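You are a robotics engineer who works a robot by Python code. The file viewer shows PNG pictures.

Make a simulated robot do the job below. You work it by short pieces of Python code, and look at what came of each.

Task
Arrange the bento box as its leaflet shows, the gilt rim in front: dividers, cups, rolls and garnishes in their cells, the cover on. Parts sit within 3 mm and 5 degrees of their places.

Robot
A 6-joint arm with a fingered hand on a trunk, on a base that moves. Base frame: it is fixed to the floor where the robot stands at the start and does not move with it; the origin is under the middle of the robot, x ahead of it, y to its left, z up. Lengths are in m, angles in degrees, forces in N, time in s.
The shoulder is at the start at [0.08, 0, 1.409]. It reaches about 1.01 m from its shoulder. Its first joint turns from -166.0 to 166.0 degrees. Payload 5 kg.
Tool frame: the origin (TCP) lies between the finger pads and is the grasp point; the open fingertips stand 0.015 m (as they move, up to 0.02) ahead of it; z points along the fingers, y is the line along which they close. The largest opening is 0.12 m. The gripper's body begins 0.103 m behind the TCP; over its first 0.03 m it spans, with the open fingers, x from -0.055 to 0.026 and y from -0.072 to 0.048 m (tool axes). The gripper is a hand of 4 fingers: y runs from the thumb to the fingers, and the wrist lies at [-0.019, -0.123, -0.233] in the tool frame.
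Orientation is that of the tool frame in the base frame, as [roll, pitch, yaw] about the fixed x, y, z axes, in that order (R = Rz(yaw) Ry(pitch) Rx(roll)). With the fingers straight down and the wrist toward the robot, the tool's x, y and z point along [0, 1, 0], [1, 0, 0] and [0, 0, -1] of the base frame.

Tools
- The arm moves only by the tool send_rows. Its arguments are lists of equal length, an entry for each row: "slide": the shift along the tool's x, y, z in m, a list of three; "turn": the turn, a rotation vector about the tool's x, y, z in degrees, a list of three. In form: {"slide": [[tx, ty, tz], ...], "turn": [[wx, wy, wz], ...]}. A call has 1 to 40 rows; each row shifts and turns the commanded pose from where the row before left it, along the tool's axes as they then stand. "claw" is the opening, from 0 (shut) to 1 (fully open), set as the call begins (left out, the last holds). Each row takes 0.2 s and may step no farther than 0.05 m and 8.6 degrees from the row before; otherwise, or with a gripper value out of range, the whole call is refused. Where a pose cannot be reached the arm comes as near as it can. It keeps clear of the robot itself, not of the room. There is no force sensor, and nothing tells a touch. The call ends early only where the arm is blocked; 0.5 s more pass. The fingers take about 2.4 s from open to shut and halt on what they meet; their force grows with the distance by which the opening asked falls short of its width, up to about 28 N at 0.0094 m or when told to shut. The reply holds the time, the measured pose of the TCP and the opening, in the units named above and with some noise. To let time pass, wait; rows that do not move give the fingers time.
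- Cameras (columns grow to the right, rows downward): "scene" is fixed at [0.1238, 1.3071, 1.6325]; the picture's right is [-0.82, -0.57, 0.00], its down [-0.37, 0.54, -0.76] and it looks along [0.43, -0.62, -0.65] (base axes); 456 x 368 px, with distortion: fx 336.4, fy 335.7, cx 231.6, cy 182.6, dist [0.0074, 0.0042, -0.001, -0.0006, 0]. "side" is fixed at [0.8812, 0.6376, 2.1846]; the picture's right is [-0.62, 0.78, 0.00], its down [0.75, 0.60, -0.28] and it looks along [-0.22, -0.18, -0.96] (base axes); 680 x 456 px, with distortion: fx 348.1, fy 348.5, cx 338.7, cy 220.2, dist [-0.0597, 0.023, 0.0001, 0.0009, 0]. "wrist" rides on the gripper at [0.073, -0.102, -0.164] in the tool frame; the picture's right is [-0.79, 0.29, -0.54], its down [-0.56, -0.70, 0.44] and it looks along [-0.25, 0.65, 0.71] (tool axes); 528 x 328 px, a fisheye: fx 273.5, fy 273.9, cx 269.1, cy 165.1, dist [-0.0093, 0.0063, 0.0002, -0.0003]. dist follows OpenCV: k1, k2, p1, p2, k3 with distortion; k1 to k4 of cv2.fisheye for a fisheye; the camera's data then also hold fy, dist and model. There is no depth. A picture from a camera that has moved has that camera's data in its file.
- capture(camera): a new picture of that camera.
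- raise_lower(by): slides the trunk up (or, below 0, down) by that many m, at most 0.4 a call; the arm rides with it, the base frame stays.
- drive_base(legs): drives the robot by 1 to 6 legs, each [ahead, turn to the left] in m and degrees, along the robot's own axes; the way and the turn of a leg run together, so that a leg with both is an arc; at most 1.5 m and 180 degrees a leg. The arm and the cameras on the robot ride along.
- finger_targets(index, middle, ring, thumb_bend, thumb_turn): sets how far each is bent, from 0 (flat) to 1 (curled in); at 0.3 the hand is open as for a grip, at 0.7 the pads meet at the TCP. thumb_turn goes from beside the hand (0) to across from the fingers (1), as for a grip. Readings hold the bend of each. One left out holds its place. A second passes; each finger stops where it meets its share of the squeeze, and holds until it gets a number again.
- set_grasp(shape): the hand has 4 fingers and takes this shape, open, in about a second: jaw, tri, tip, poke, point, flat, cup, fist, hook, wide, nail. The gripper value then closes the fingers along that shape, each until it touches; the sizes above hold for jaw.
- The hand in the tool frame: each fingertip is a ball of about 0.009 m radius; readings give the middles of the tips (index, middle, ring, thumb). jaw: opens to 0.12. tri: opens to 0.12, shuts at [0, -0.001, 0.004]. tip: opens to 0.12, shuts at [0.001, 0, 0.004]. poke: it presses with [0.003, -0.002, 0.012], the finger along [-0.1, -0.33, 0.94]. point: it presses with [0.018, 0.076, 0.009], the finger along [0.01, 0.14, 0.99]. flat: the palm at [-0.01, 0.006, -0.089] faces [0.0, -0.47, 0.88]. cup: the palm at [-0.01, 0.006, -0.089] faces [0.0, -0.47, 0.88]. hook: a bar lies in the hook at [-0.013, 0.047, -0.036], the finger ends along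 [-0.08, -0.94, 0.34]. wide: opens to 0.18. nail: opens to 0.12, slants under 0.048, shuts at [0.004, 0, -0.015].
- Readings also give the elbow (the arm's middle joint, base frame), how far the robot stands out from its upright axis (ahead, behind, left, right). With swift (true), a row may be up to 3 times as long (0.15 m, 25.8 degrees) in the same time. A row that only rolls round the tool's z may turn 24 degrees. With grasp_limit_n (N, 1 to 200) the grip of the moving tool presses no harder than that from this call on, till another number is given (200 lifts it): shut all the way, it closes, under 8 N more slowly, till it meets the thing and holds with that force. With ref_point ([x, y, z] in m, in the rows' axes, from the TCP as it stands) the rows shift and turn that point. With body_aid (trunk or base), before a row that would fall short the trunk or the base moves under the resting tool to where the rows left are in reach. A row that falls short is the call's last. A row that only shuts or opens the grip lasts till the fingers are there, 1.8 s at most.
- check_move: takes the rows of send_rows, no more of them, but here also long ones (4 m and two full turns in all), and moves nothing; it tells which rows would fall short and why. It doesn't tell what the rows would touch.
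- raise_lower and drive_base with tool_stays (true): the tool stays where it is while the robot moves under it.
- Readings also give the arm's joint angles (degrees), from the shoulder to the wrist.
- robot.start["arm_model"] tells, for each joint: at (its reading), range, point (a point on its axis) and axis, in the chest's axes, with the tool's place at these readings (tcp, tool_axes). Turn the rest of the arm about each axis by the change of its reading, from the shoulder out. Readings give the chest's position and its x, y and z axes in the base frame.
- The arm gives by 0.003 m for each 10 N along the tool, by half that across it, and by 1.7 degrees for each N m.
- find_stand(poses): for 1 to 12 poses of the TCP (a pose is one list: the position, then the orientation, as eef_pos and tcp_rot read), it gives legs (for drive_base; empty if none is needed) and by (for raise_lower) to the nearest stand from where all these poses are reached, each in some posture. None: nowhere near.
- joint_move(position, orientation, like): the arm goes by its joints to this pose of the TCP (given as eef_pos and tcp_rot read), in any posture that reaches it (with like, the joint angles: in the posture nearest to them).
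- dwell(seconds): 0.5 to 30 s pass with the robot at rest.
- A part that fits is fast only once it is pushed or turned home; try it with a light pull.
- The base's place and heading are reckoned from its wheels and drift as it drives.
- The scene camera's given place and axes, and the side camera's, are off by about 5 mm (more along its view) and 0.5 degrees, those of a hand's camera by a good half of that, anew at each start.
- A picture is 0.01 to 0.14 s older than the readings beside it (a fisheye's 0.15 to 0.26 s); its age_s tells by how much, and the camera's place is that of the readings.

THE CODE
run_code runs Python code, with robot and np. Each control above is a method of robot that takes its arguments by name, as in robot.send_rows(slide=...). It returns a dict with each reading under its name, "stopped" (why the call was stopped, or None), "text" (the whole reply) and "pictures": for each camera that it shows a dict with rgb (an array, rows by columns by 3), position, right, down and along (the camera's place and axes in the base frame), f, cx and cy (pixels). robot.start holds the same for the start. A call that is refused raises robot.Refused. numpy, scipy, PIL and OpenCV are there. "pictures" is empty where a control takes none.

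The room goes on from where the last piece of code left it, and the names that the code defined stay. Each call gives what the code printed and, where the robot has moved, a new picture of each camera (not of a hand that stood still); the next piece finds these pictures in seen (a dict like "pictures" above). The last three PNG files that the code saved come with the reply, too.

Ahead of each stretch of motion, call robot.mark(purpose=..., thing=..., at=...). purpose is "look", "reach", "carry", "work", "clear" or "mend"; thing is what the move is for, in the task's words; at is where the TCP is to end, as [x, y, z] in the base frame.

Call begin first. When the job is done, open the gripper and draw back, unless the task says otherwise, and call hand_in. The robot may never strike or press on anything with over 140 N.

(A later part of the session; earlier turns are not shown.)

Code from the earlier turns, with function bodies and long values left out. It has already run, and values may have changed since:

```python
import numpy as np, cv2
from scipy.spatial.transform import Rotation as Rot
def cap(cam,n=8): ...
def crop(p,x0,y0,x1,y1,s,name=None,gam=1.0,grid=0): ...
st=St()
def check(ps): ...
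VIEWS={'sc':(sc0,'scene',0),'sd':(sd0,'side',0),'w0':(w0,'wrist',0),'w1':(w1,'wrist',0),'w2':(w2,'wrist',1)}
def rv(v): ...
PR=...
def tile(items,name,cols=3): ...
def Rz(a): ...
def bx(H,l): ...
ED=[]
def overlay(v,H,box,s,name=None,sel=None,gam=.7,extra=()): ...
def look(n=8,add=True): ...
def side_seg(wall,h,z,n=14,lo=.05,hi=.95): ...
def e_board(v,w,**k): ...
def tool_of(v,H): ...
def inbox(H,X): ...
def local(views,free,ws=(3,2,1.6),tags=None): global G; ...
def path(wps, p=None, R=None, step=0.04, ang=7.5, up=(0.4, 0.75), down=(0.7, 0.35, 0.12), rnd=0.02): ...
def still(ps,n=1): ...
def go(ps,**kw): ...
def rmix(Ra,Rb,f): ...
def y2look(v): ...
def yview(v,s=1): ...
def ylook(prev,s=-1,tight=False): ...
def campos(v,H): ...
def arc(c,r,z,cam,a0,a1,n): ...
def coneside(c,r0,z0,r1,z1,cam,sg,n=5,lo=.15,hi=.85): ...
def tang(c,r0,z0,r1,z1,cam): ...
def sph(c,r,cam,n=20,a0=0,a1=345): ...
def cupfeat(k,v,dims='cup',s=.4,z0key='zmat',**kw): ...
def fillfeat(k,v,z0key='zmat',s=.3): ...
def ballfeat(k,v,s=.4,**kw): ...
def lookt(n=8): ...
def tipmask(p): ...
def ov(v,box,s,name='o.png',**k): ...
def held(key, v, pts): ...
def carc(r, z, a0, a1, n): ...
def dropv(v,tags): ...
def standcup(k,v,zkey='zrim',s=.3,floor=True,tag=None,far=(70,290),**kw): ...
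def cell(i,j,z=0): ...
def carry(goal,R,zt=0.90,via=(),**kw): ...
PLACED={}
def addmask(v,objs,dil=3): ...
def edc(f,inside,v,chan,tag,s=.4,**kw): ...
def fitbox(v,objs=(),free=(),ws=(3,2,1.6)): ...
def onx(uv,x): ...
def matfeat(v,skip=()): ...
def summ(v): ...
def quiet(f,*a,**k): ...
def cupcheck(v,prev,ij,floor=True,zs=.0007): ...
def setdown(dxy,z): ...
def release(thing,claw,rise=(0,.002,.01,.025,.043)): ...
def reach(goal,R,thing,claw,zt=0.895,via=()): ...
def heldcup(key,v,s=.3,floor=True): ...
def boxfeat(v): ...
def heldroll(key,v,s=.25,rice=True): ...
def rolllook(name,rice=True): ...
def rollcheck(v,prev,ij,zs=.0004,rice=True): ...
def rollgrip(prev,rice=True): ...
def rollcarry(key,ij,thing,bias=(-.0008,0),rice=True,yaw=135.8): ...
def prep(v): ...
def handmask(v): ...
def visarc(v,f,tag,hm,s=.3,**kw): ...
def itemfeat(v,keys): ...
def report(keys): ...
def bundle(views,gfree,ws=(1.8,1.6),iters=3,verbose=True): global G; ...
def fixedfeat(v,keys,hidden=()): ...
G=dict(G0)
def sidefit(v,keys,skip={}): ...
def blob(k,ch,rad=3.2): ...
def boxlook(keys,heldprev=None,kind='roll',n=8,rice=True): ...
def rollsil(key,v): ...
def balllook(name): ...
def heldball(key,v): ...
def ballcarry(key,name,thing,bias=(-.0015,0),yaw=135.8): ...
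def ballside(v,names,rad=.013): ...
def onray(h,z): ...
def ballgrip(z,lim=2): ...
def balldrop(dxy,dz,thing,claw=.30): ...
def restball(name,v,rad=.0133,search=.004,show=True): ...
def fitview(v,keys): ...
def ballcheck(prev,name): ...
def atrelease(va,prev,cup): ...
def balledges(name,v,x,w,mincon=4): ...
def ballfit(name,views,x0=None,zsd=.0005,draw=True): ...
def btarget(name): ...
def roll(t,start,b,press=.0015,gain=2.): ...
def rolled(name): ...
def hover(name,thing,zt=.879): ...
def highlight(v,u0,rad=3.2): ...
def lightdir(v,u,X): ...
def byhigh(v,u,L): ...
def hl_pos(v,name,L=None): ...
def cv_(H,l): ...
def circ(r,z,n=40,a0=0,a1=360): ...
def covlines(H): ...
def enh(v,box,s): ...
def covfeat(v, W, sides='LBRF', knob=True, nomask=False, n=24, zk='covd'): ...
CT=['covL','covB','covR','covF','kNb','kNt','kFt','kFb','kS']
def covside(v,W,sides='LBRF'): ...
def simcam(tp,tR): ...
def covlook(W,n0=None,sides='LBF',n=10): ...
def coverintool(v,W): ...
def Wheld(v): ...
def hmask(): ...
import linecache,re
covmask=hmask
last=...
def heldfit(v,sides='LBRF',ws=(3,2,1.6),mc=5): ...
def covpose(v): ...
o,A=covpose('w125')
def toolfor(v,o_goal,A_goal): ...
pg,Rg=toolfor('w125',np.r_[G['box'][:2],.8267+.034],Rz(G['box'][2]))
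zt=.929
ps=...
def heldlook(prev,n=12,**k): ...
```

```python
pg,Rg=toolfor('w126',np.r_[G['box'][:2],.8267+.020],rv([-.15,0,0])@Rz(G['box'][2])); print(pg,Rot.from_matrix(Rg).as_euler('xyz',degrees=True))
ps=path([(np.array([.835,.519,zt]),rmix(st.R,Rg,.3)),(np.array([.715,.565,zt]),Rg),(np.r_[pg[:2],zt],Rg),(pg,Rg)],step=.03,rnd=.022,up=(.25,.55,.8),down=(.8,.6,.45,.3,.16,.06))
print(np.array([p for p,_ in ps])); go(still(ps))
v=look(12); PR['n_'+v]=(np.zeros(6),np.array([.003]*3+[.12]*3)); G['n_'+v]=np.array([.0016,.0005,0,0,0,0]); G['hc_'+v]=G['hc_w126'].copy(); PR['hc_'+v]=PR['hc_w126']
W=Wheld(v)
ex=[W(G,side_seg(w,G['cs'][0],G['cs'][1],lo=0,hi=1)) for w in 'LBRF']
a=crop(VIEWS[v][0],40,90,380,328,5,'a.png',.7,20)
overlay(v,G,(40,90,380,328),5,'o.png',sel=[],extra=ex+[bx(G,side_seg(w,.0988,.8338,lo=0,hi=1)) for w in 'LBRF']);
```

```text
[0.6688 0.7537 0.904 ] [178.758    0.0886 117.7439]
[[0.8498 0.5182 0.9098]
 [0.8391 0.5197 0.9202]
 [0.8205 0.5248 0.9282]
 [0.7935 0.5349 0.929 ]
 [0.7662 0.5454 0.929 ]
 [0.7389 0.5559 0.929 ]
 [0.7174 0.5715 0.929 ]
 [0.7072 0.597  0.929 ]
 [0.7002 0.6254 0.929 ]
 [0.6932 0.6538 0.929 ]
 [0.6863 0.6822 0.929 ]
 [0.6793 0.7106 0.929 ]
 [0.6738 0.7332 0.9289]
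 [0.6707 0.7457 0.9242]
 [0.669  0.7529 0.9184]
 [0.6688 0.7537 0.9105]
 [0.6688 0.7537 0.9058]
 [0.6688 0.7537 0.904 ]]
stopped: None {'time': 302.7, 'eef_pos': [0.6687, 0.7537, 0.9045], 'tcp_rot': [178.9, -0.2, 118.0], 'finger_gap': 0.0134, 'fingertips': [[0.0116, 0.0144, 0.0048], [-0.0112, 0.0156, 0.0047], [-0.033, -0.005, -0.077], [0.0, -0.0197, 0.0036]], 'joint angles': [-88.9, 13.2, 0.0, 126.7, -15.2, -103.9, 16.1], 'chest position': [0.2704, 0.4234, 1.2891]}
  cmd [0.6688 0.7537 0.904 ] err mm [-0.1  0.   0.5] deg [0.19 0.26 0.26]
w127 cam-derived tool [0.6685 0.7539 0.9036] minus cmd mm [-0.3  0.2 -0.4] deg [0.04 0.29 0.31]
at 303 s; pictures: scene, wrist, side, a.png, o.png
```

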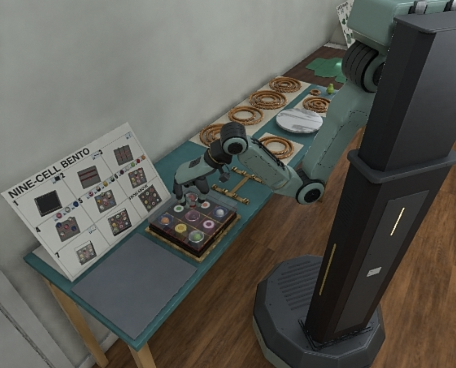

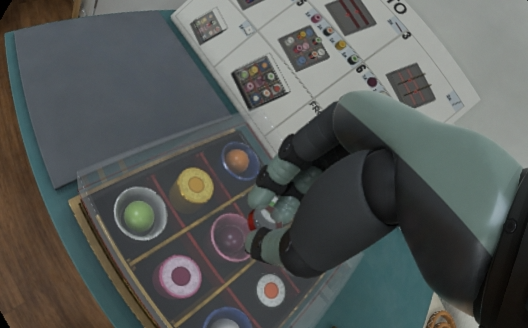

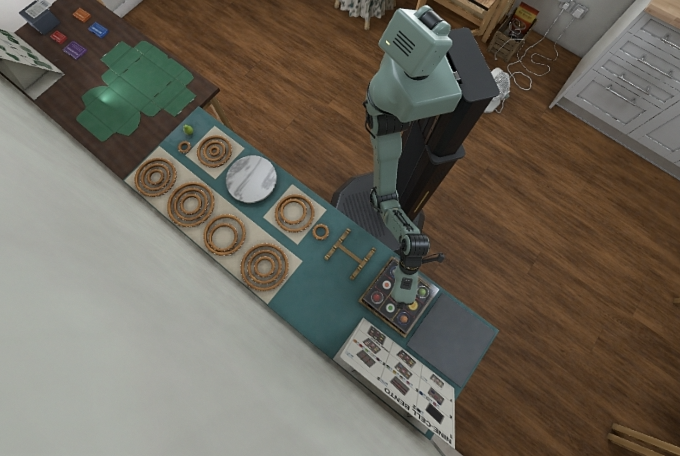

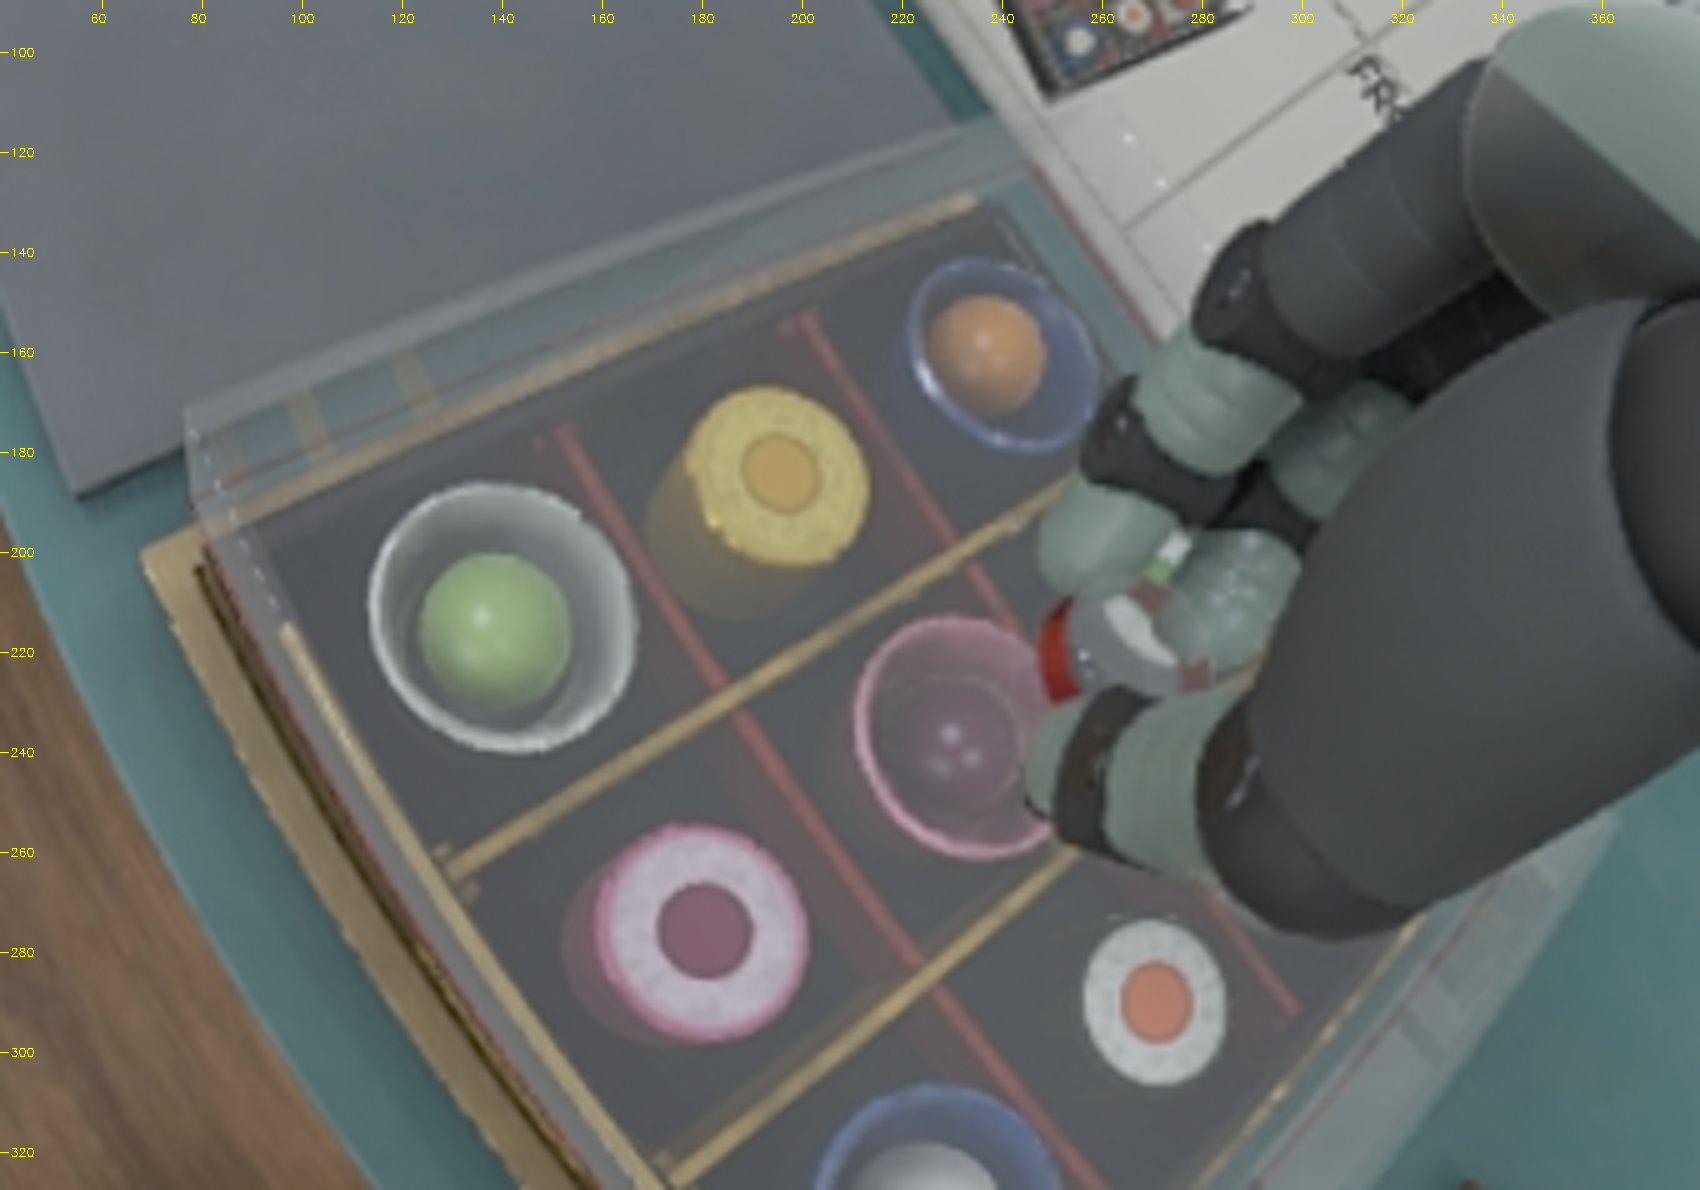

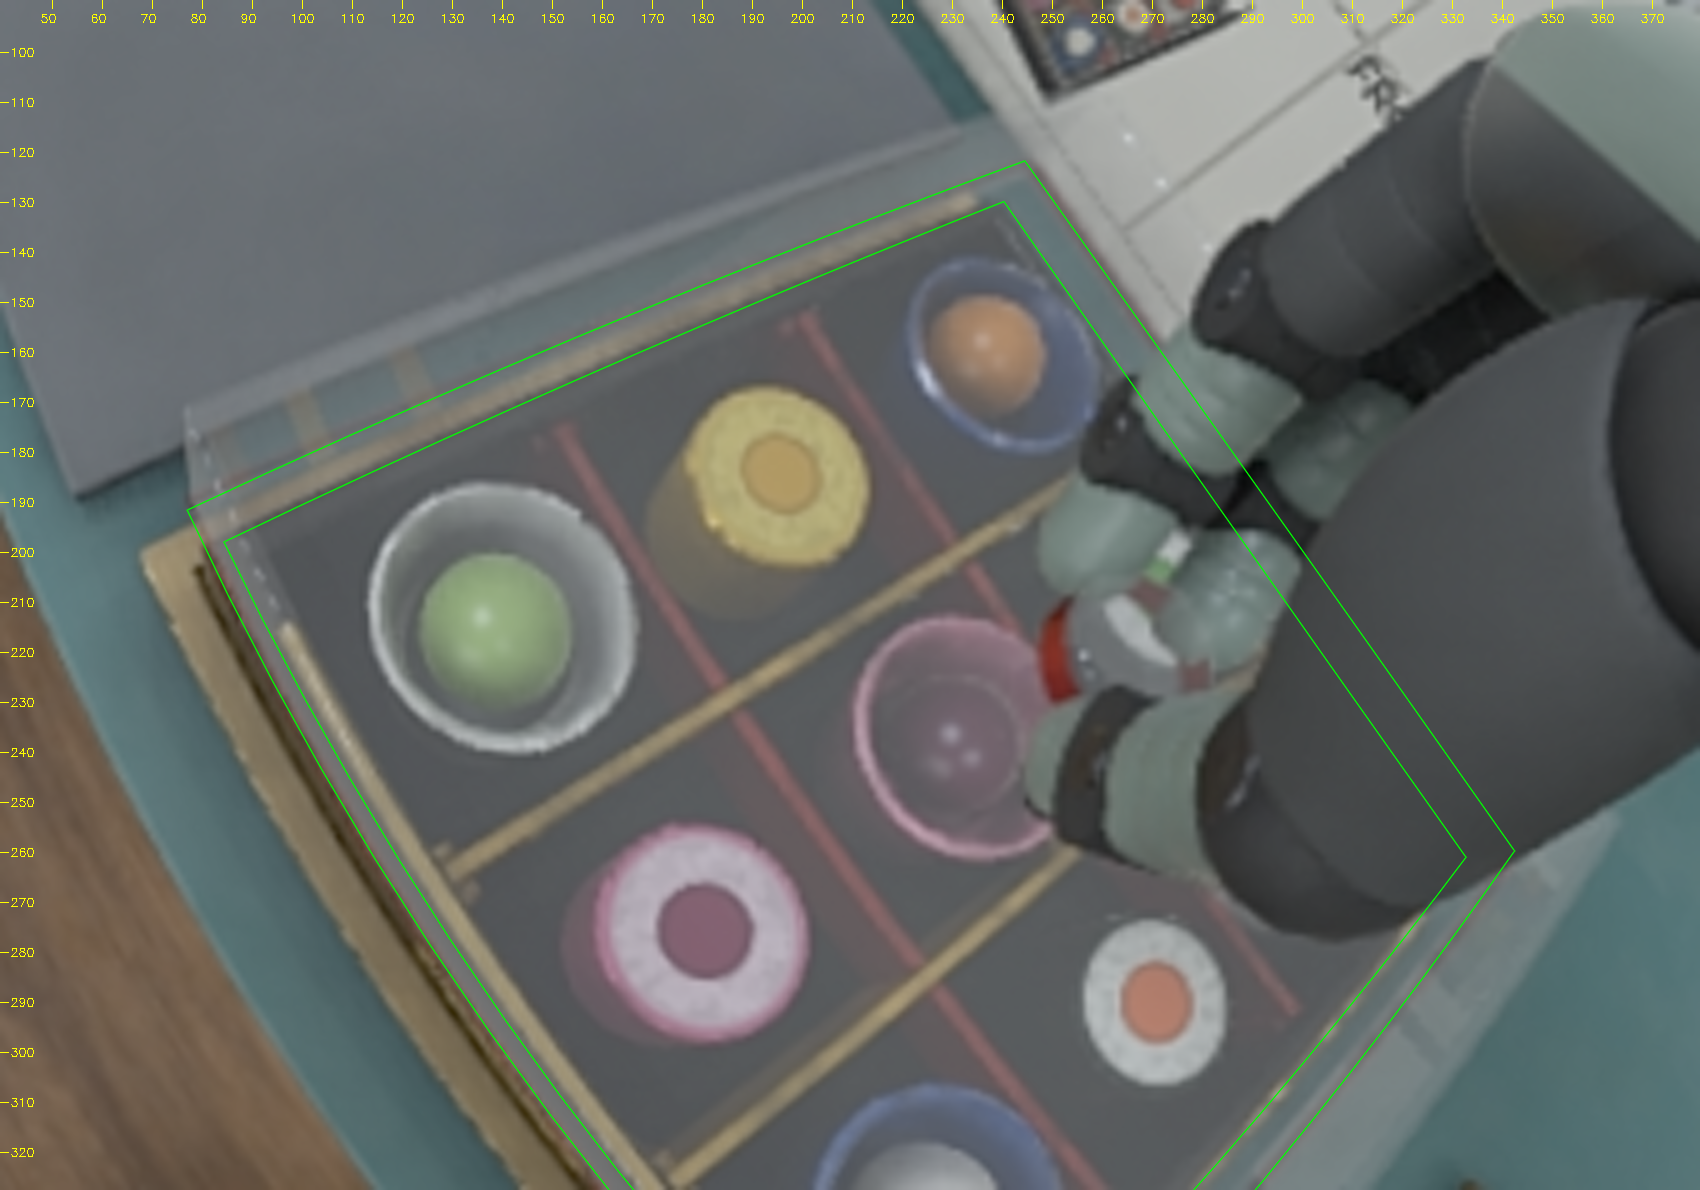

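```python
VIS=['P_silverA','P_pink','P_blue1','R_pink','R_yellow','R_salmon']
def bothfit(v,show=True,sides='LBRF'):
    VIEWS[v][0]['mask']=covmask(); ED[:]=[e for e in ED if e['v']!=v]
    addmask(v,list(PLACED.values())); boxfeat(v); dropv(v,['boardL']); e_board(v,'F')
    quiet(local,[v],['n_'+v],ws=(3.5,2.5,2))
    VIEWS[v][0]['tips']=VIEWS[v][0]['tips']
    itemfeat(v,VIS); quiet(local,[v],['n_'+v],ws=(2,1.6)); summ(v)
    tp,tR=tool_of(v,G); print('n',G['n_'+v],'tool minus cmd',((tp-st.p)*1000).round(1))
    m=VIEWS[v][0]['mask'].copy(); heldfit(v,sides=sides,ws=(2.2,1.8,1.5),mc=4)
    o,A=covpose(v); e=inbox(G,o); rr=Rot.from_matrix(A@Rz(-G['box'][2])).as_rotvec(degrees=True)
    print('cover bottom centre in box frame mm',(e[:2]*1000).round(2),'above step',((e[2]-.8267)*1000).round(1),'rot',rr.round(2))
    if show: overlay(v,G,(40,90,380,328),5,'o.png')
    return o,A
o,A=bothfit('w127')
```

```text
{'pB': (3, 0.09), 'pF': (9, 0.08), 'pL': (16, 0.25), 'pR': (9, 0.17), 'gilt': (27, 0.27), 'boardF': (8, 0.22), 'P_silverA': (29, 0.35), 'P_pink': (21, 0.26), 'P_blue1': (29, 0.5), 'R_pink': (16, 0.19), 'R_yellow': (16, 0.32), 'R_salmon': (16, 0.2)}
n [ 0.0019 -0.0001  0.0011 -0.0238  0.3324  0.0261] tool minus cmd [1.6 0.1 0.7]
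resid [('covL', 11, 0.07), ('covB', 7, -0.09), ('covR', 12, 0.04), ('covF', 16, -0.05), ('kNb', 5, 0.09), ('kNt', 4, -0.3), ('kFb', 1, -0.36)]
hc_w127 [-0.0011 -0.0005  0.001  -0.3378  1.0211  1.7316] sd [0.0001 0.0002 0.0001 0.1008 0.0734 0.0578]
cover bottom centre in box frame mm [-3.02 -0.88] above step 20.7 rot [ 0.29  0.31 -0.55]
at 303 s; pictures: o.png
```

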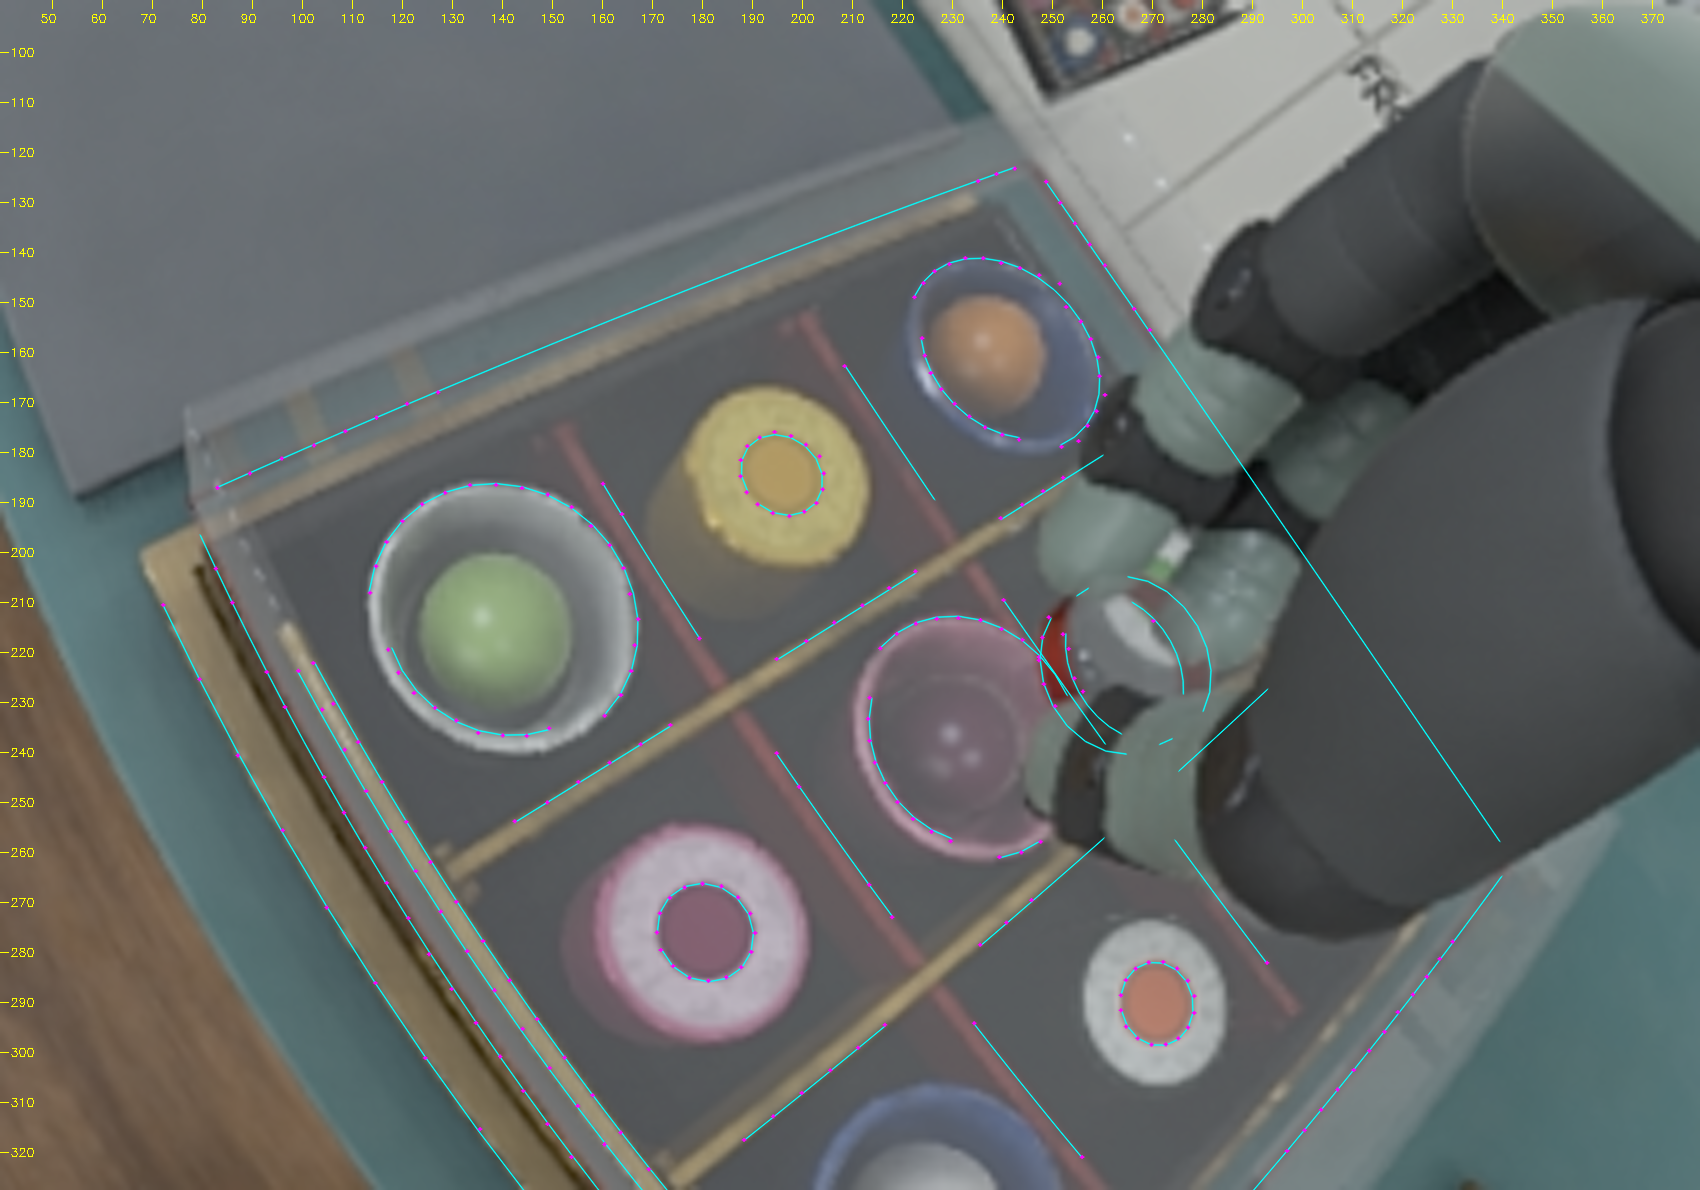

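```python
VIEWS['s_c2']=(cap('side',32),'side',0); VIEWS['c_c2']=(cap('scene',32),'scene',0)
def covdraw(v,vs,box,s,name):
    W=Wheld(v); ex=[W(G,side_seg(w,G['ct'][0],.035,lo=0,hi=1)) for w in 'LBRF'] if vs[0]=='s' else [W(G,side_seg(w,G['cs'][0],G['cs'][1],lo=0,hi=1)) for w in 'LBRF']
    tile([crop(VIEWS[vs][0],*box,s,None,.7,10),overlay(vs,G,box,s,None,sel=[],extra=ex)],name,cols=2)
covdraw('w127','s_c2',(355,252,445,342),10,'a.png'); covdraw('w127','c_c2',(140,180,245,268),9,'b.png')
```

```text
at 303 s; pictures: a.png, b.png
```

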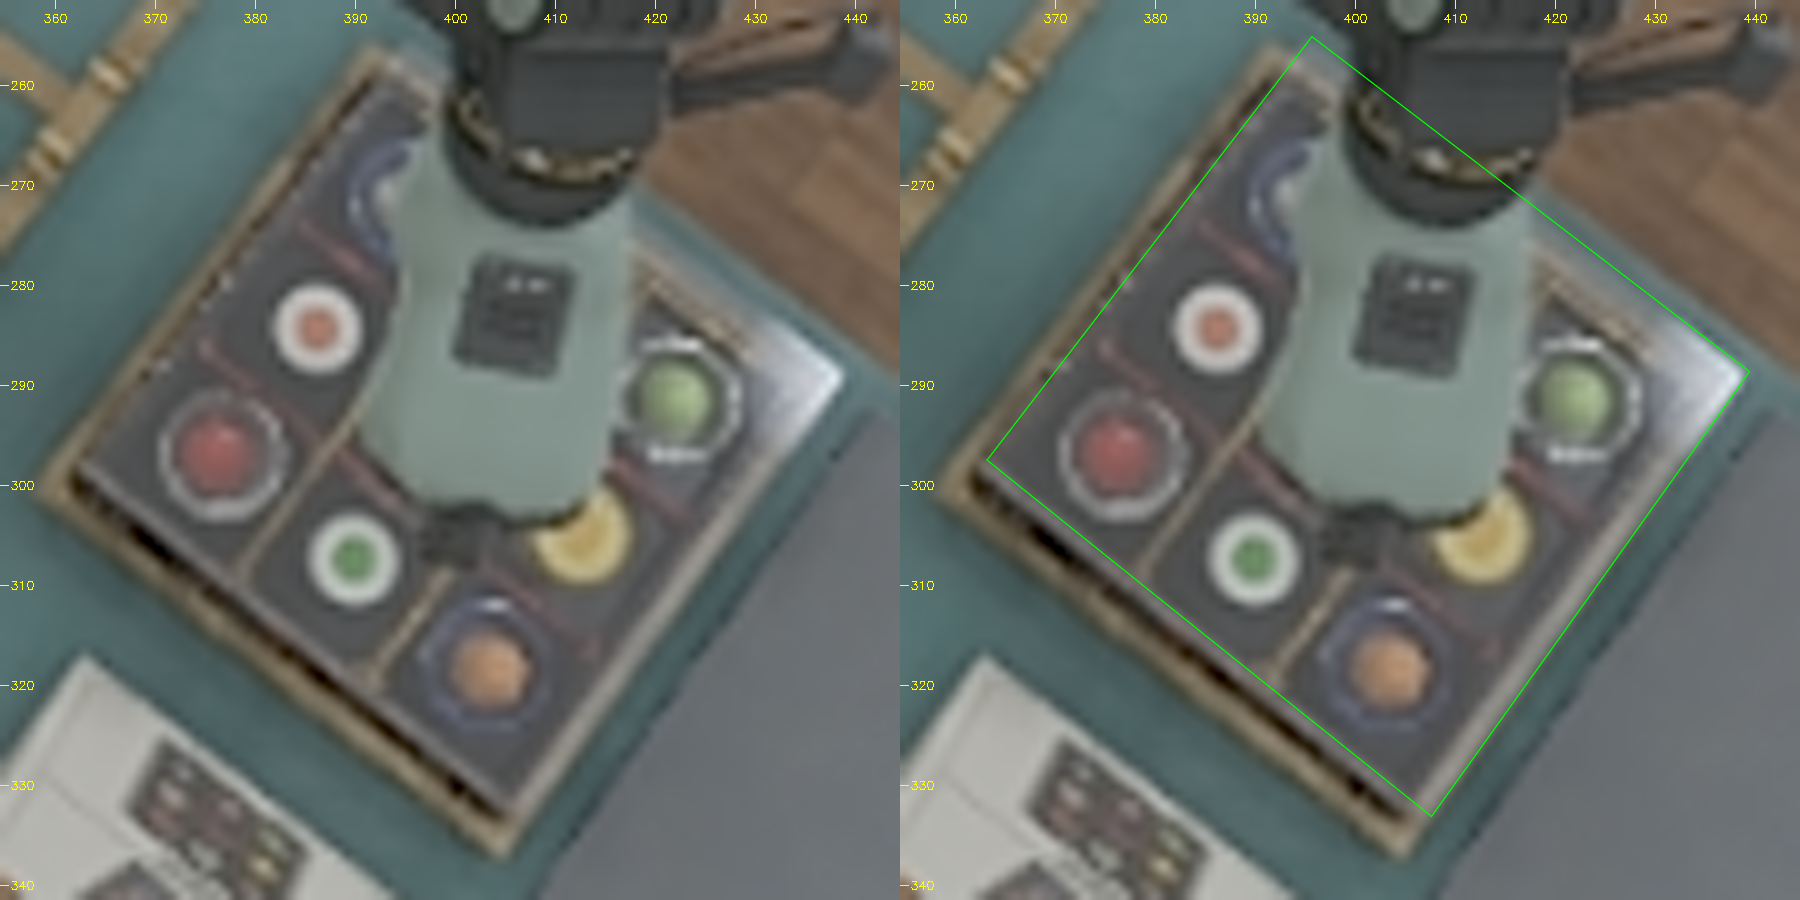

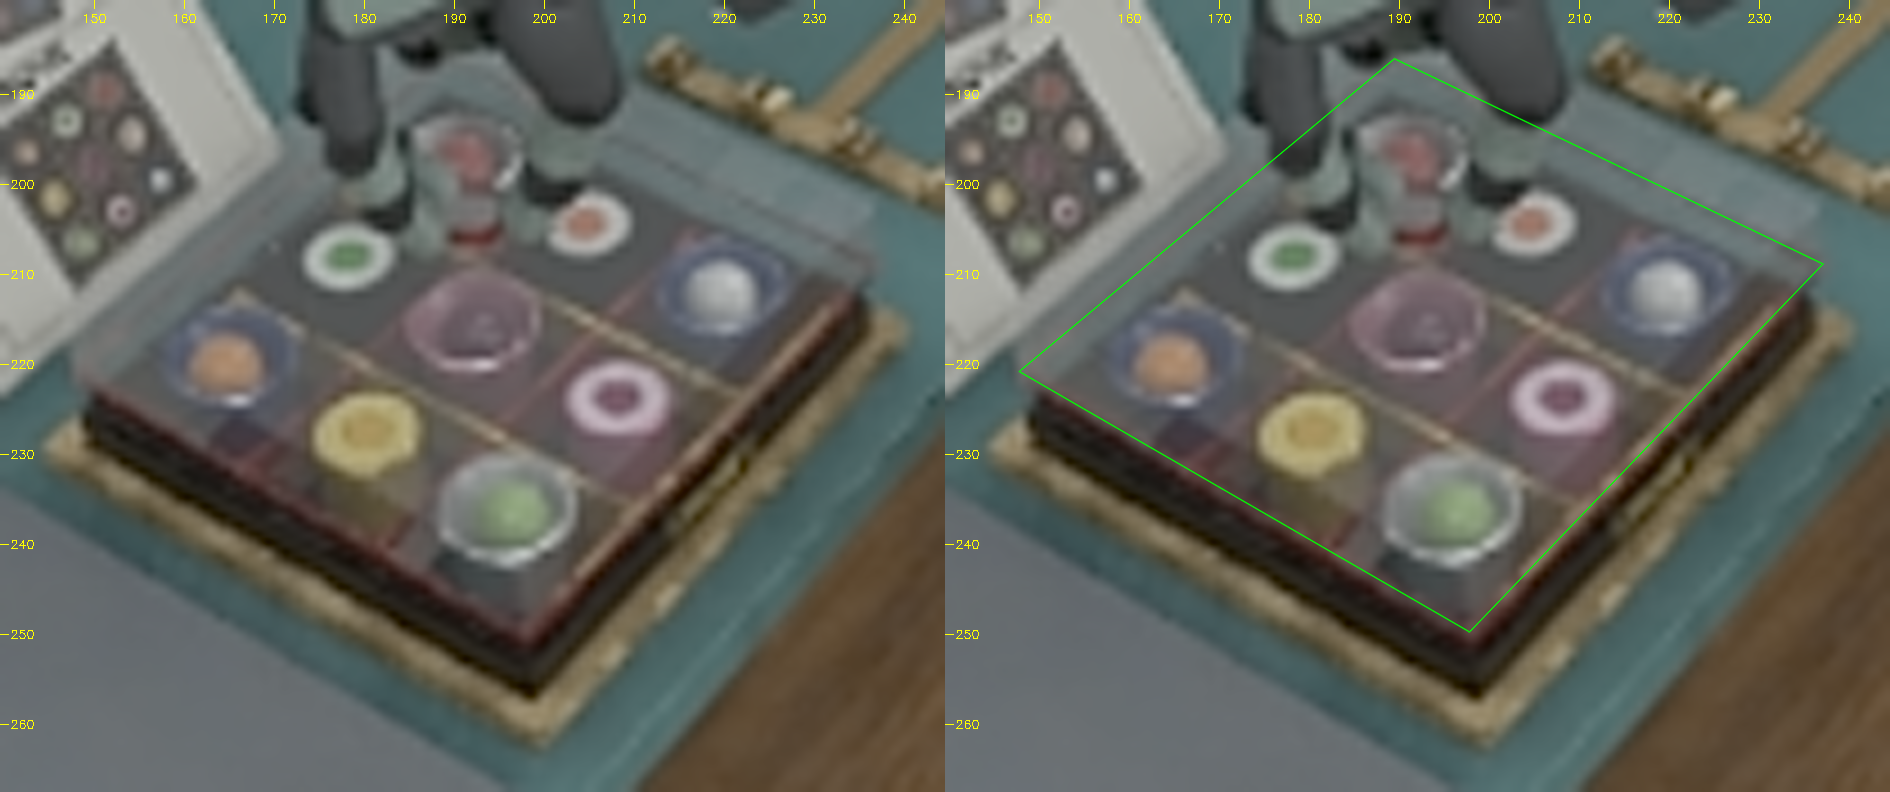

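```python
def covmove(v,z,gain=.9,fr=((.5,.2),(.9,.55),(1,.85),(1,1))):
    pg,Rg=toolfor(v,np.r_[G['box'][:2],.8267+z],rv([-.12,0,0])@Rz(G['box'][2])); d=pg-st.p; print('move mm',(d*1000).round(1),'turn',Rot.from_matrix(Rg@st.R.T).as_rotvec(degrees=True).round(2))
    return [(st.p+np.r_[d[:2]*a*gain,d[2]*b_],rmix(st.R,Rg,a)) for a,b_ in fr]
def covcheck(prev,**k):
    v=look(14); PR['n_'+v]=(np.zeros(6),np.array([.003]*3+[.12]*3)); G['n_'+v]=G['n_'+prev].copy(); G['hc_'+v]=G['hc_'+prev].copy(); PR['hc_'+v]=(np.zeros(6),np.array([.002,.002,.003,2,2,4]))
    bothfit(v,**k); return v
go(still(covmove('w127',.012)))
v=covcheck('w127')
```

```text
move mm [ 2.7  1.3 -8.7] turn [-0.41 -0.31  0.55]
stopped: None {'time': 304.1, 'eef_pos': [0.6711, 0.7537, 0.8951], 'tcp_rot': [178.9, 0.7, 118.5], 'finger_gap': 0.0134, 'fingertips': [[0.0116, 0.0144, 0.0048], [-0.0112, 0.0156, 0.0047], [-0.033, -0.005, -0.077], [0.0, -0.0197, 0.0036]], 'joint angles': [-89.0, 12.5, 0.0, 125.5, -15.5, -102.1, 15.6], 'chest position': [0.2704, 0.4232, 1.2891]}
  cmd [0.6712 0.7549 0.8953] err mm [-0.1 -1.2 -0.2] deg [-0.2   0.15  0.2 ]
w128 cam-derived tool [0.6715 0.7549 0.8939] minus cmd mm [ 0.3  0.  -1.4] deg [-0.18  0.17  0.28]
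{'pB': (2, 0.05), 'pF': (7, 0.12), 'pL': (15, 0.19), 'pR': (9, 0.22), 'gilt': (26, 0.18), 'boardF': (8, 0.14), 'P_silverA': (29, 0.32), 'P_pink': (20, 0.53), 'P_blue1': (29, 0.66), 'R_pink': (16, 0.15), 'R_yellow': (16, 0.24), 'R_salmon': (16, 0.22)}
n [ 0.0019  0.      0.0004 -0.0707  0.2132 -0.0029] tool minus cmd [ 2.3  0.1 -0.9]
resid [('covL', 27, 0.0), ('covB', 7, -0.01), ('covF', 19, -0.01), ('kNb', 5, 0.06), ('kNt', 4, -0.23), ('kFb', 1, -0.94)]
hc_w128 [-0.0011 -0.0002  0.0013 -1.6572  0.8747  1.595 ] sd [0.0001 0.0002 0.0003 0.2143 0.0784 0.0563]
cover bottom centre in box frame mm [ 0.7  -1.46] above step 10.7 rot [-1.69 -0.38 -0.21]
at 304 s; pictures: scene, wrist, side, o.png
```

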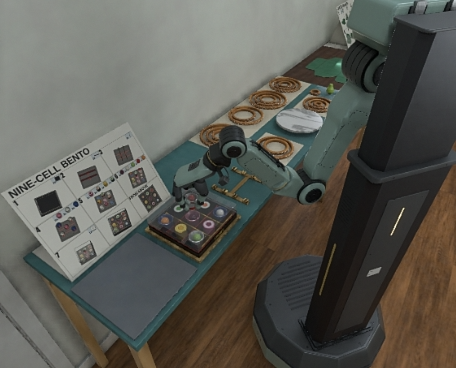

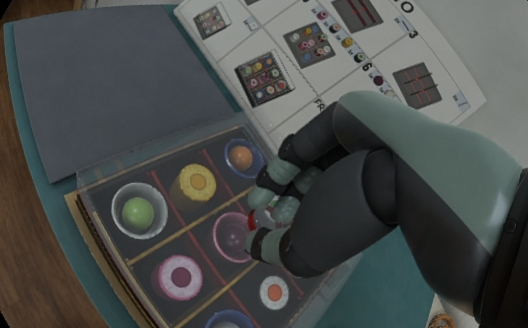

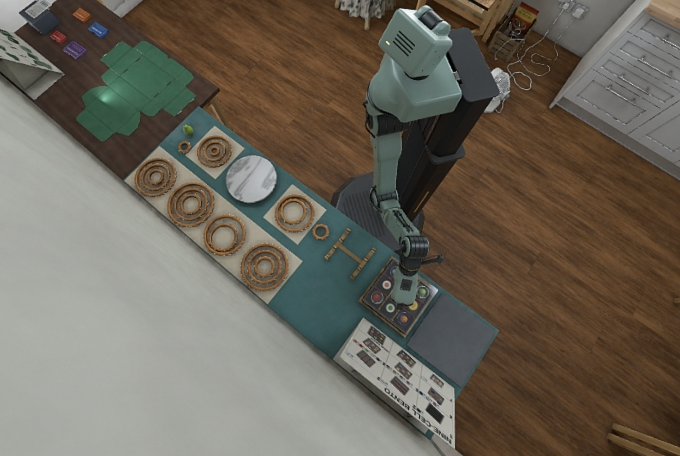

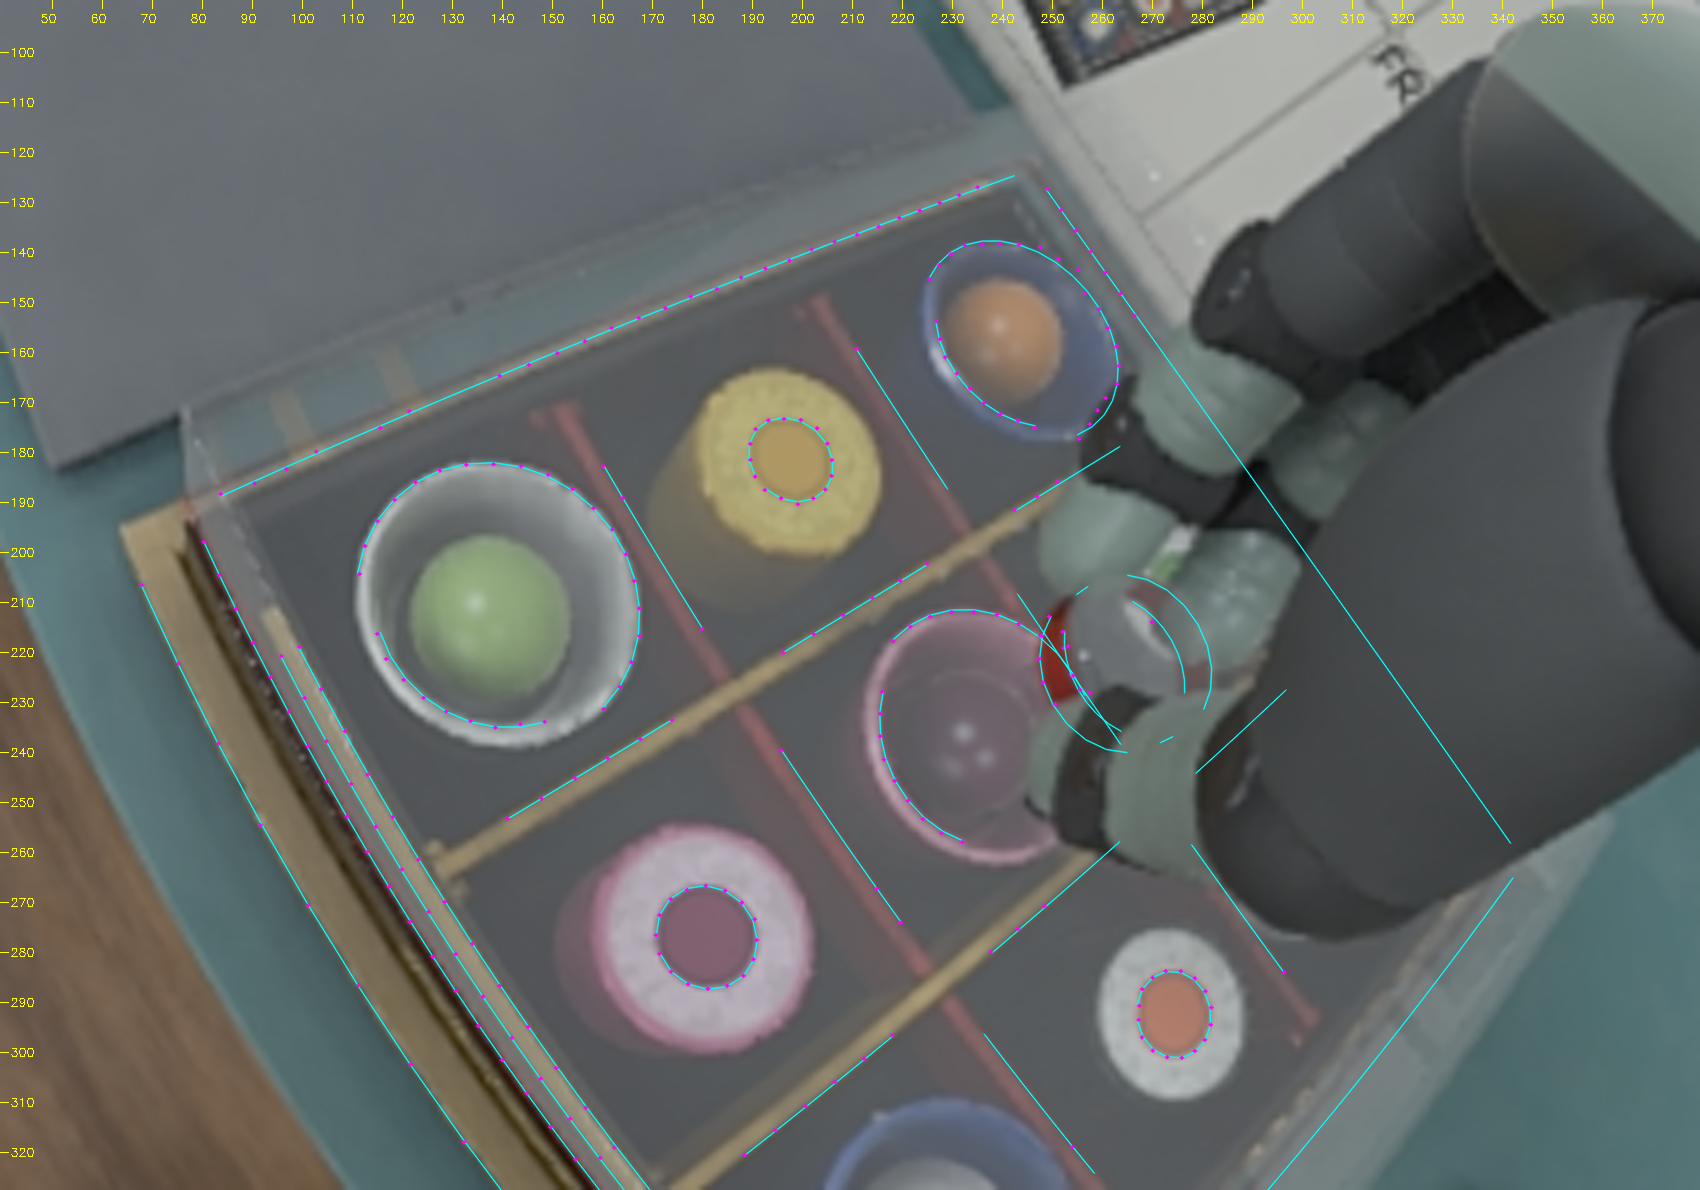

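```python
def covrep(v):
    o,A=covpose(v); e=inbox(G,o); rr=Rot.from_matrix(A@Rz(-G['box'][2])).as_rotvec(degrees=True)
    print('cover bottom centre in box frame mm',(e[:2]*1000).round(2),'above step',((e[2]-.8267)*1000).round(1),'rot',rr.round(2))
G['hc_w128']=G['hc_w127'].copy(); covrep('w128')
PR['hc_w128']=(G['hc_w127'].copy(),np.array([.0002,.0002,.0002,.15,.15,.5])); heldfit('w128',sides='BF',ws=(1.5,1.3),mc=4); covrep('w128')
its=[]
for v in ('w127','w128'):
    W=Wheld(v); ex=[W(G,side_seg(w,G['cs'][0],G['cs'][1],lo=0,hi=1)) for w in 'LBRF']
    for box in ((65,160,125,220),(215,95,275,155),(285,262,345,322)): its.append(crop(VIEWS[v][0],*box,10,None,.7,10))
tile(its,'o.png',cols=3)
```

```text
cover bottom centre in box frame mm [ 0.62 -0.44] above step 10.4 rot [-0.37 -0.24 -0.06]
resid [('covB', 7, 0.13), ('covF', 17, 0.05), ('kNb', 5, 0.09), ('kNt', 5, -0.08), ('kFb', 1, -0.23)]
hc_w128 [-0.0009 -0.0003  0.0008 -0.5077  1.2458  1.674 ] sd [0.0001 0.0001 0.0001 0.133  0.0905 0.1026]
cover bottom centre in box frame mm [ 0.61 -0.43] above step 10.2 rot [-0.54 -0.01 -0.12]
at 304 s; pictures: o.png
```

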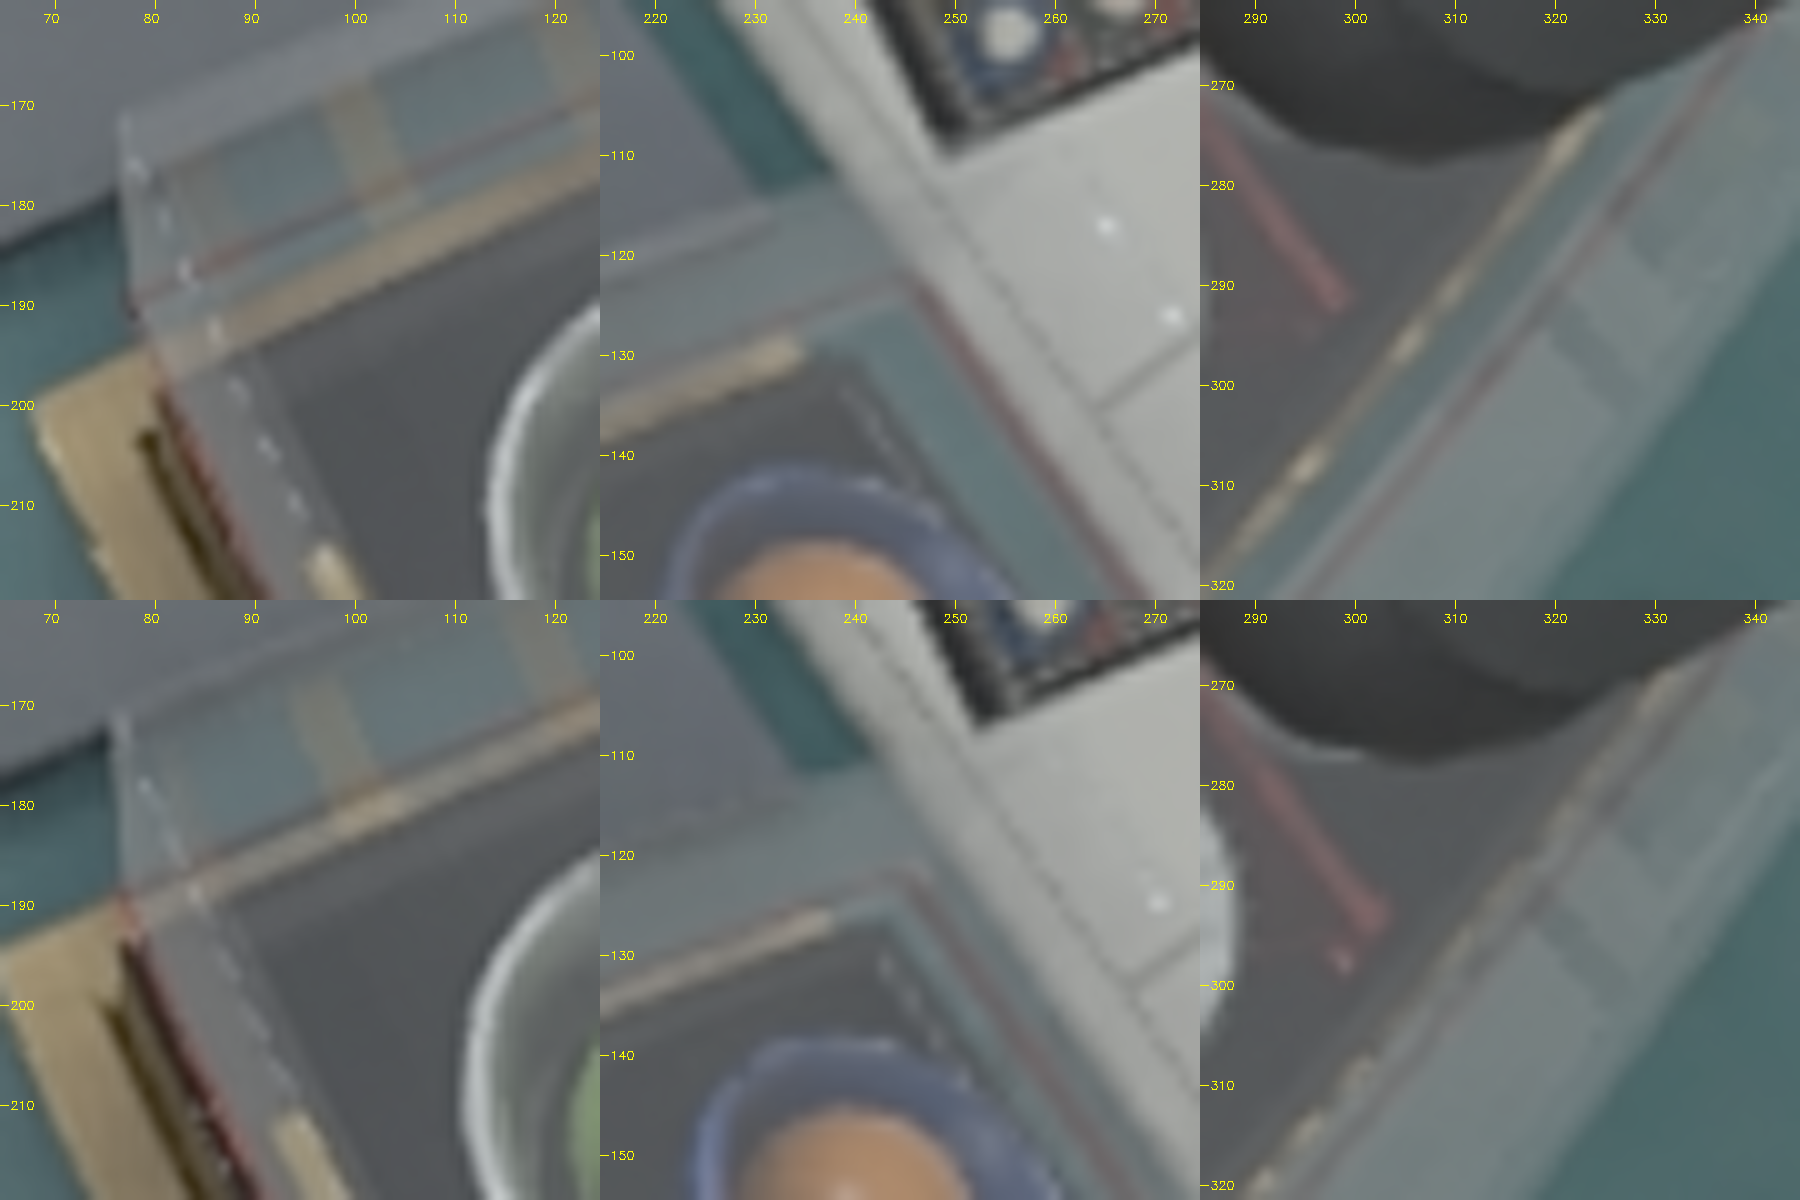

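```python
ps=[(st.p+np.array(d)/1000,rv([.15*a,.1*a,.08*a])@st.R) for d,a in (((-.3,.2,-.8),.6),((-.45,.3,-2.2),1),((-.45,.3,-3.8),1),((-.45,.3,-5.2),1),((-.45,.3,-6.2),1))]
go(still(ps))
def covcheck(prev,sides='BF',pr=(.0004,.0004,.0006,.5,.5,1.)):
    v=look(14); PR['n_'+v]=(np.zeros(6),np.array([.003]*3+[.12]*3)); G['n_'+v]=G['n_'+prev].copy(); G['hc_'+v]=G['hc_'+prev].copy(); PR['hc_'+v]=(G['hc_'+prev].copy(),np.array(pr))
    bothfit(v,show=False,sides=sides)
    its=[]
    for u in (prev,v):
        for box in ((65,160,125,220),(215,95,275,155),(305,240,365,300)): its.append(crop(VIEWS[u][0],*box,10,None,.7,10))
    tile(its,'o.png',cols=3); return v
v=covcheck('w128')
```

```text
stopped: None {'time': 305.4, 'eef_pos': [0.671, 0.756, 0.8903], 'tcp_rot': [178.9, 0.7, 118.5], 'finger_gap': 0.0123, 'fingertips': [[0.0123, 0.0136, 0.0065], [-0.0112, 0.0156, 0.0047], [-0.033, -0.005, -0.077], [0.0, -0.0197, 0.0036]], 'joint angles': [-89.0, 12.1, 0.0, 125.0, -15.5, -101.3, 15.9], 'chest position': [0.2704, 0.4232, 1.2892]}
  cmd [0.6707 0.7552 0.8891] err mm [0.3 0.8 1.2] deg [-0.35  0.05  0.12]
w129 cam-derived tool [0.6721 0.755  0.8871] minus cmd mm [ 1.3 -0.2 -2. ] deg [-0.31  0.09  0.21]
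{'pB': (2, 0.13), 'pF': (7, 0.05), 'pL': (13, 0.17), 'pR': (9, 0.26), 'gilt': (26, 0.15), 'boardF': (8, 0.11), 'P_silverA': (29, 0.46), 'P_pink': (20, 0.41), 'P_blue1': (24, 0.59), 'R_pink': (16, 0.21), 'R_yellow': (16, 0.26), 'R_salmon': (16, 0.14)}
n [ 0.0009  0.0005  0.002  -0.1873  0.333  -0.0423] tool minus cmd [ 2.2  0.3 -0.1]
resid [('covB', 5, -0.05), ('covF', 19, -0.03), ('kNb', 5, -0.06), ('kNt', 5, -0.01), ('kFb', 2, -0.32)]
hc_w129 [-0.0018 -0.0001  0.0011 -0.2283  1.5247  1.9224] sd [0.0001 0.0002 0.0003 0.4114 0.1588 0.1064]
cover bottom centre in box frame mm [-1.15  0.5 ] above step 5.2 rot [-0.36  0.4   0.1 ]
at 305 s; pictures: scene, wrist, side, o.png
```

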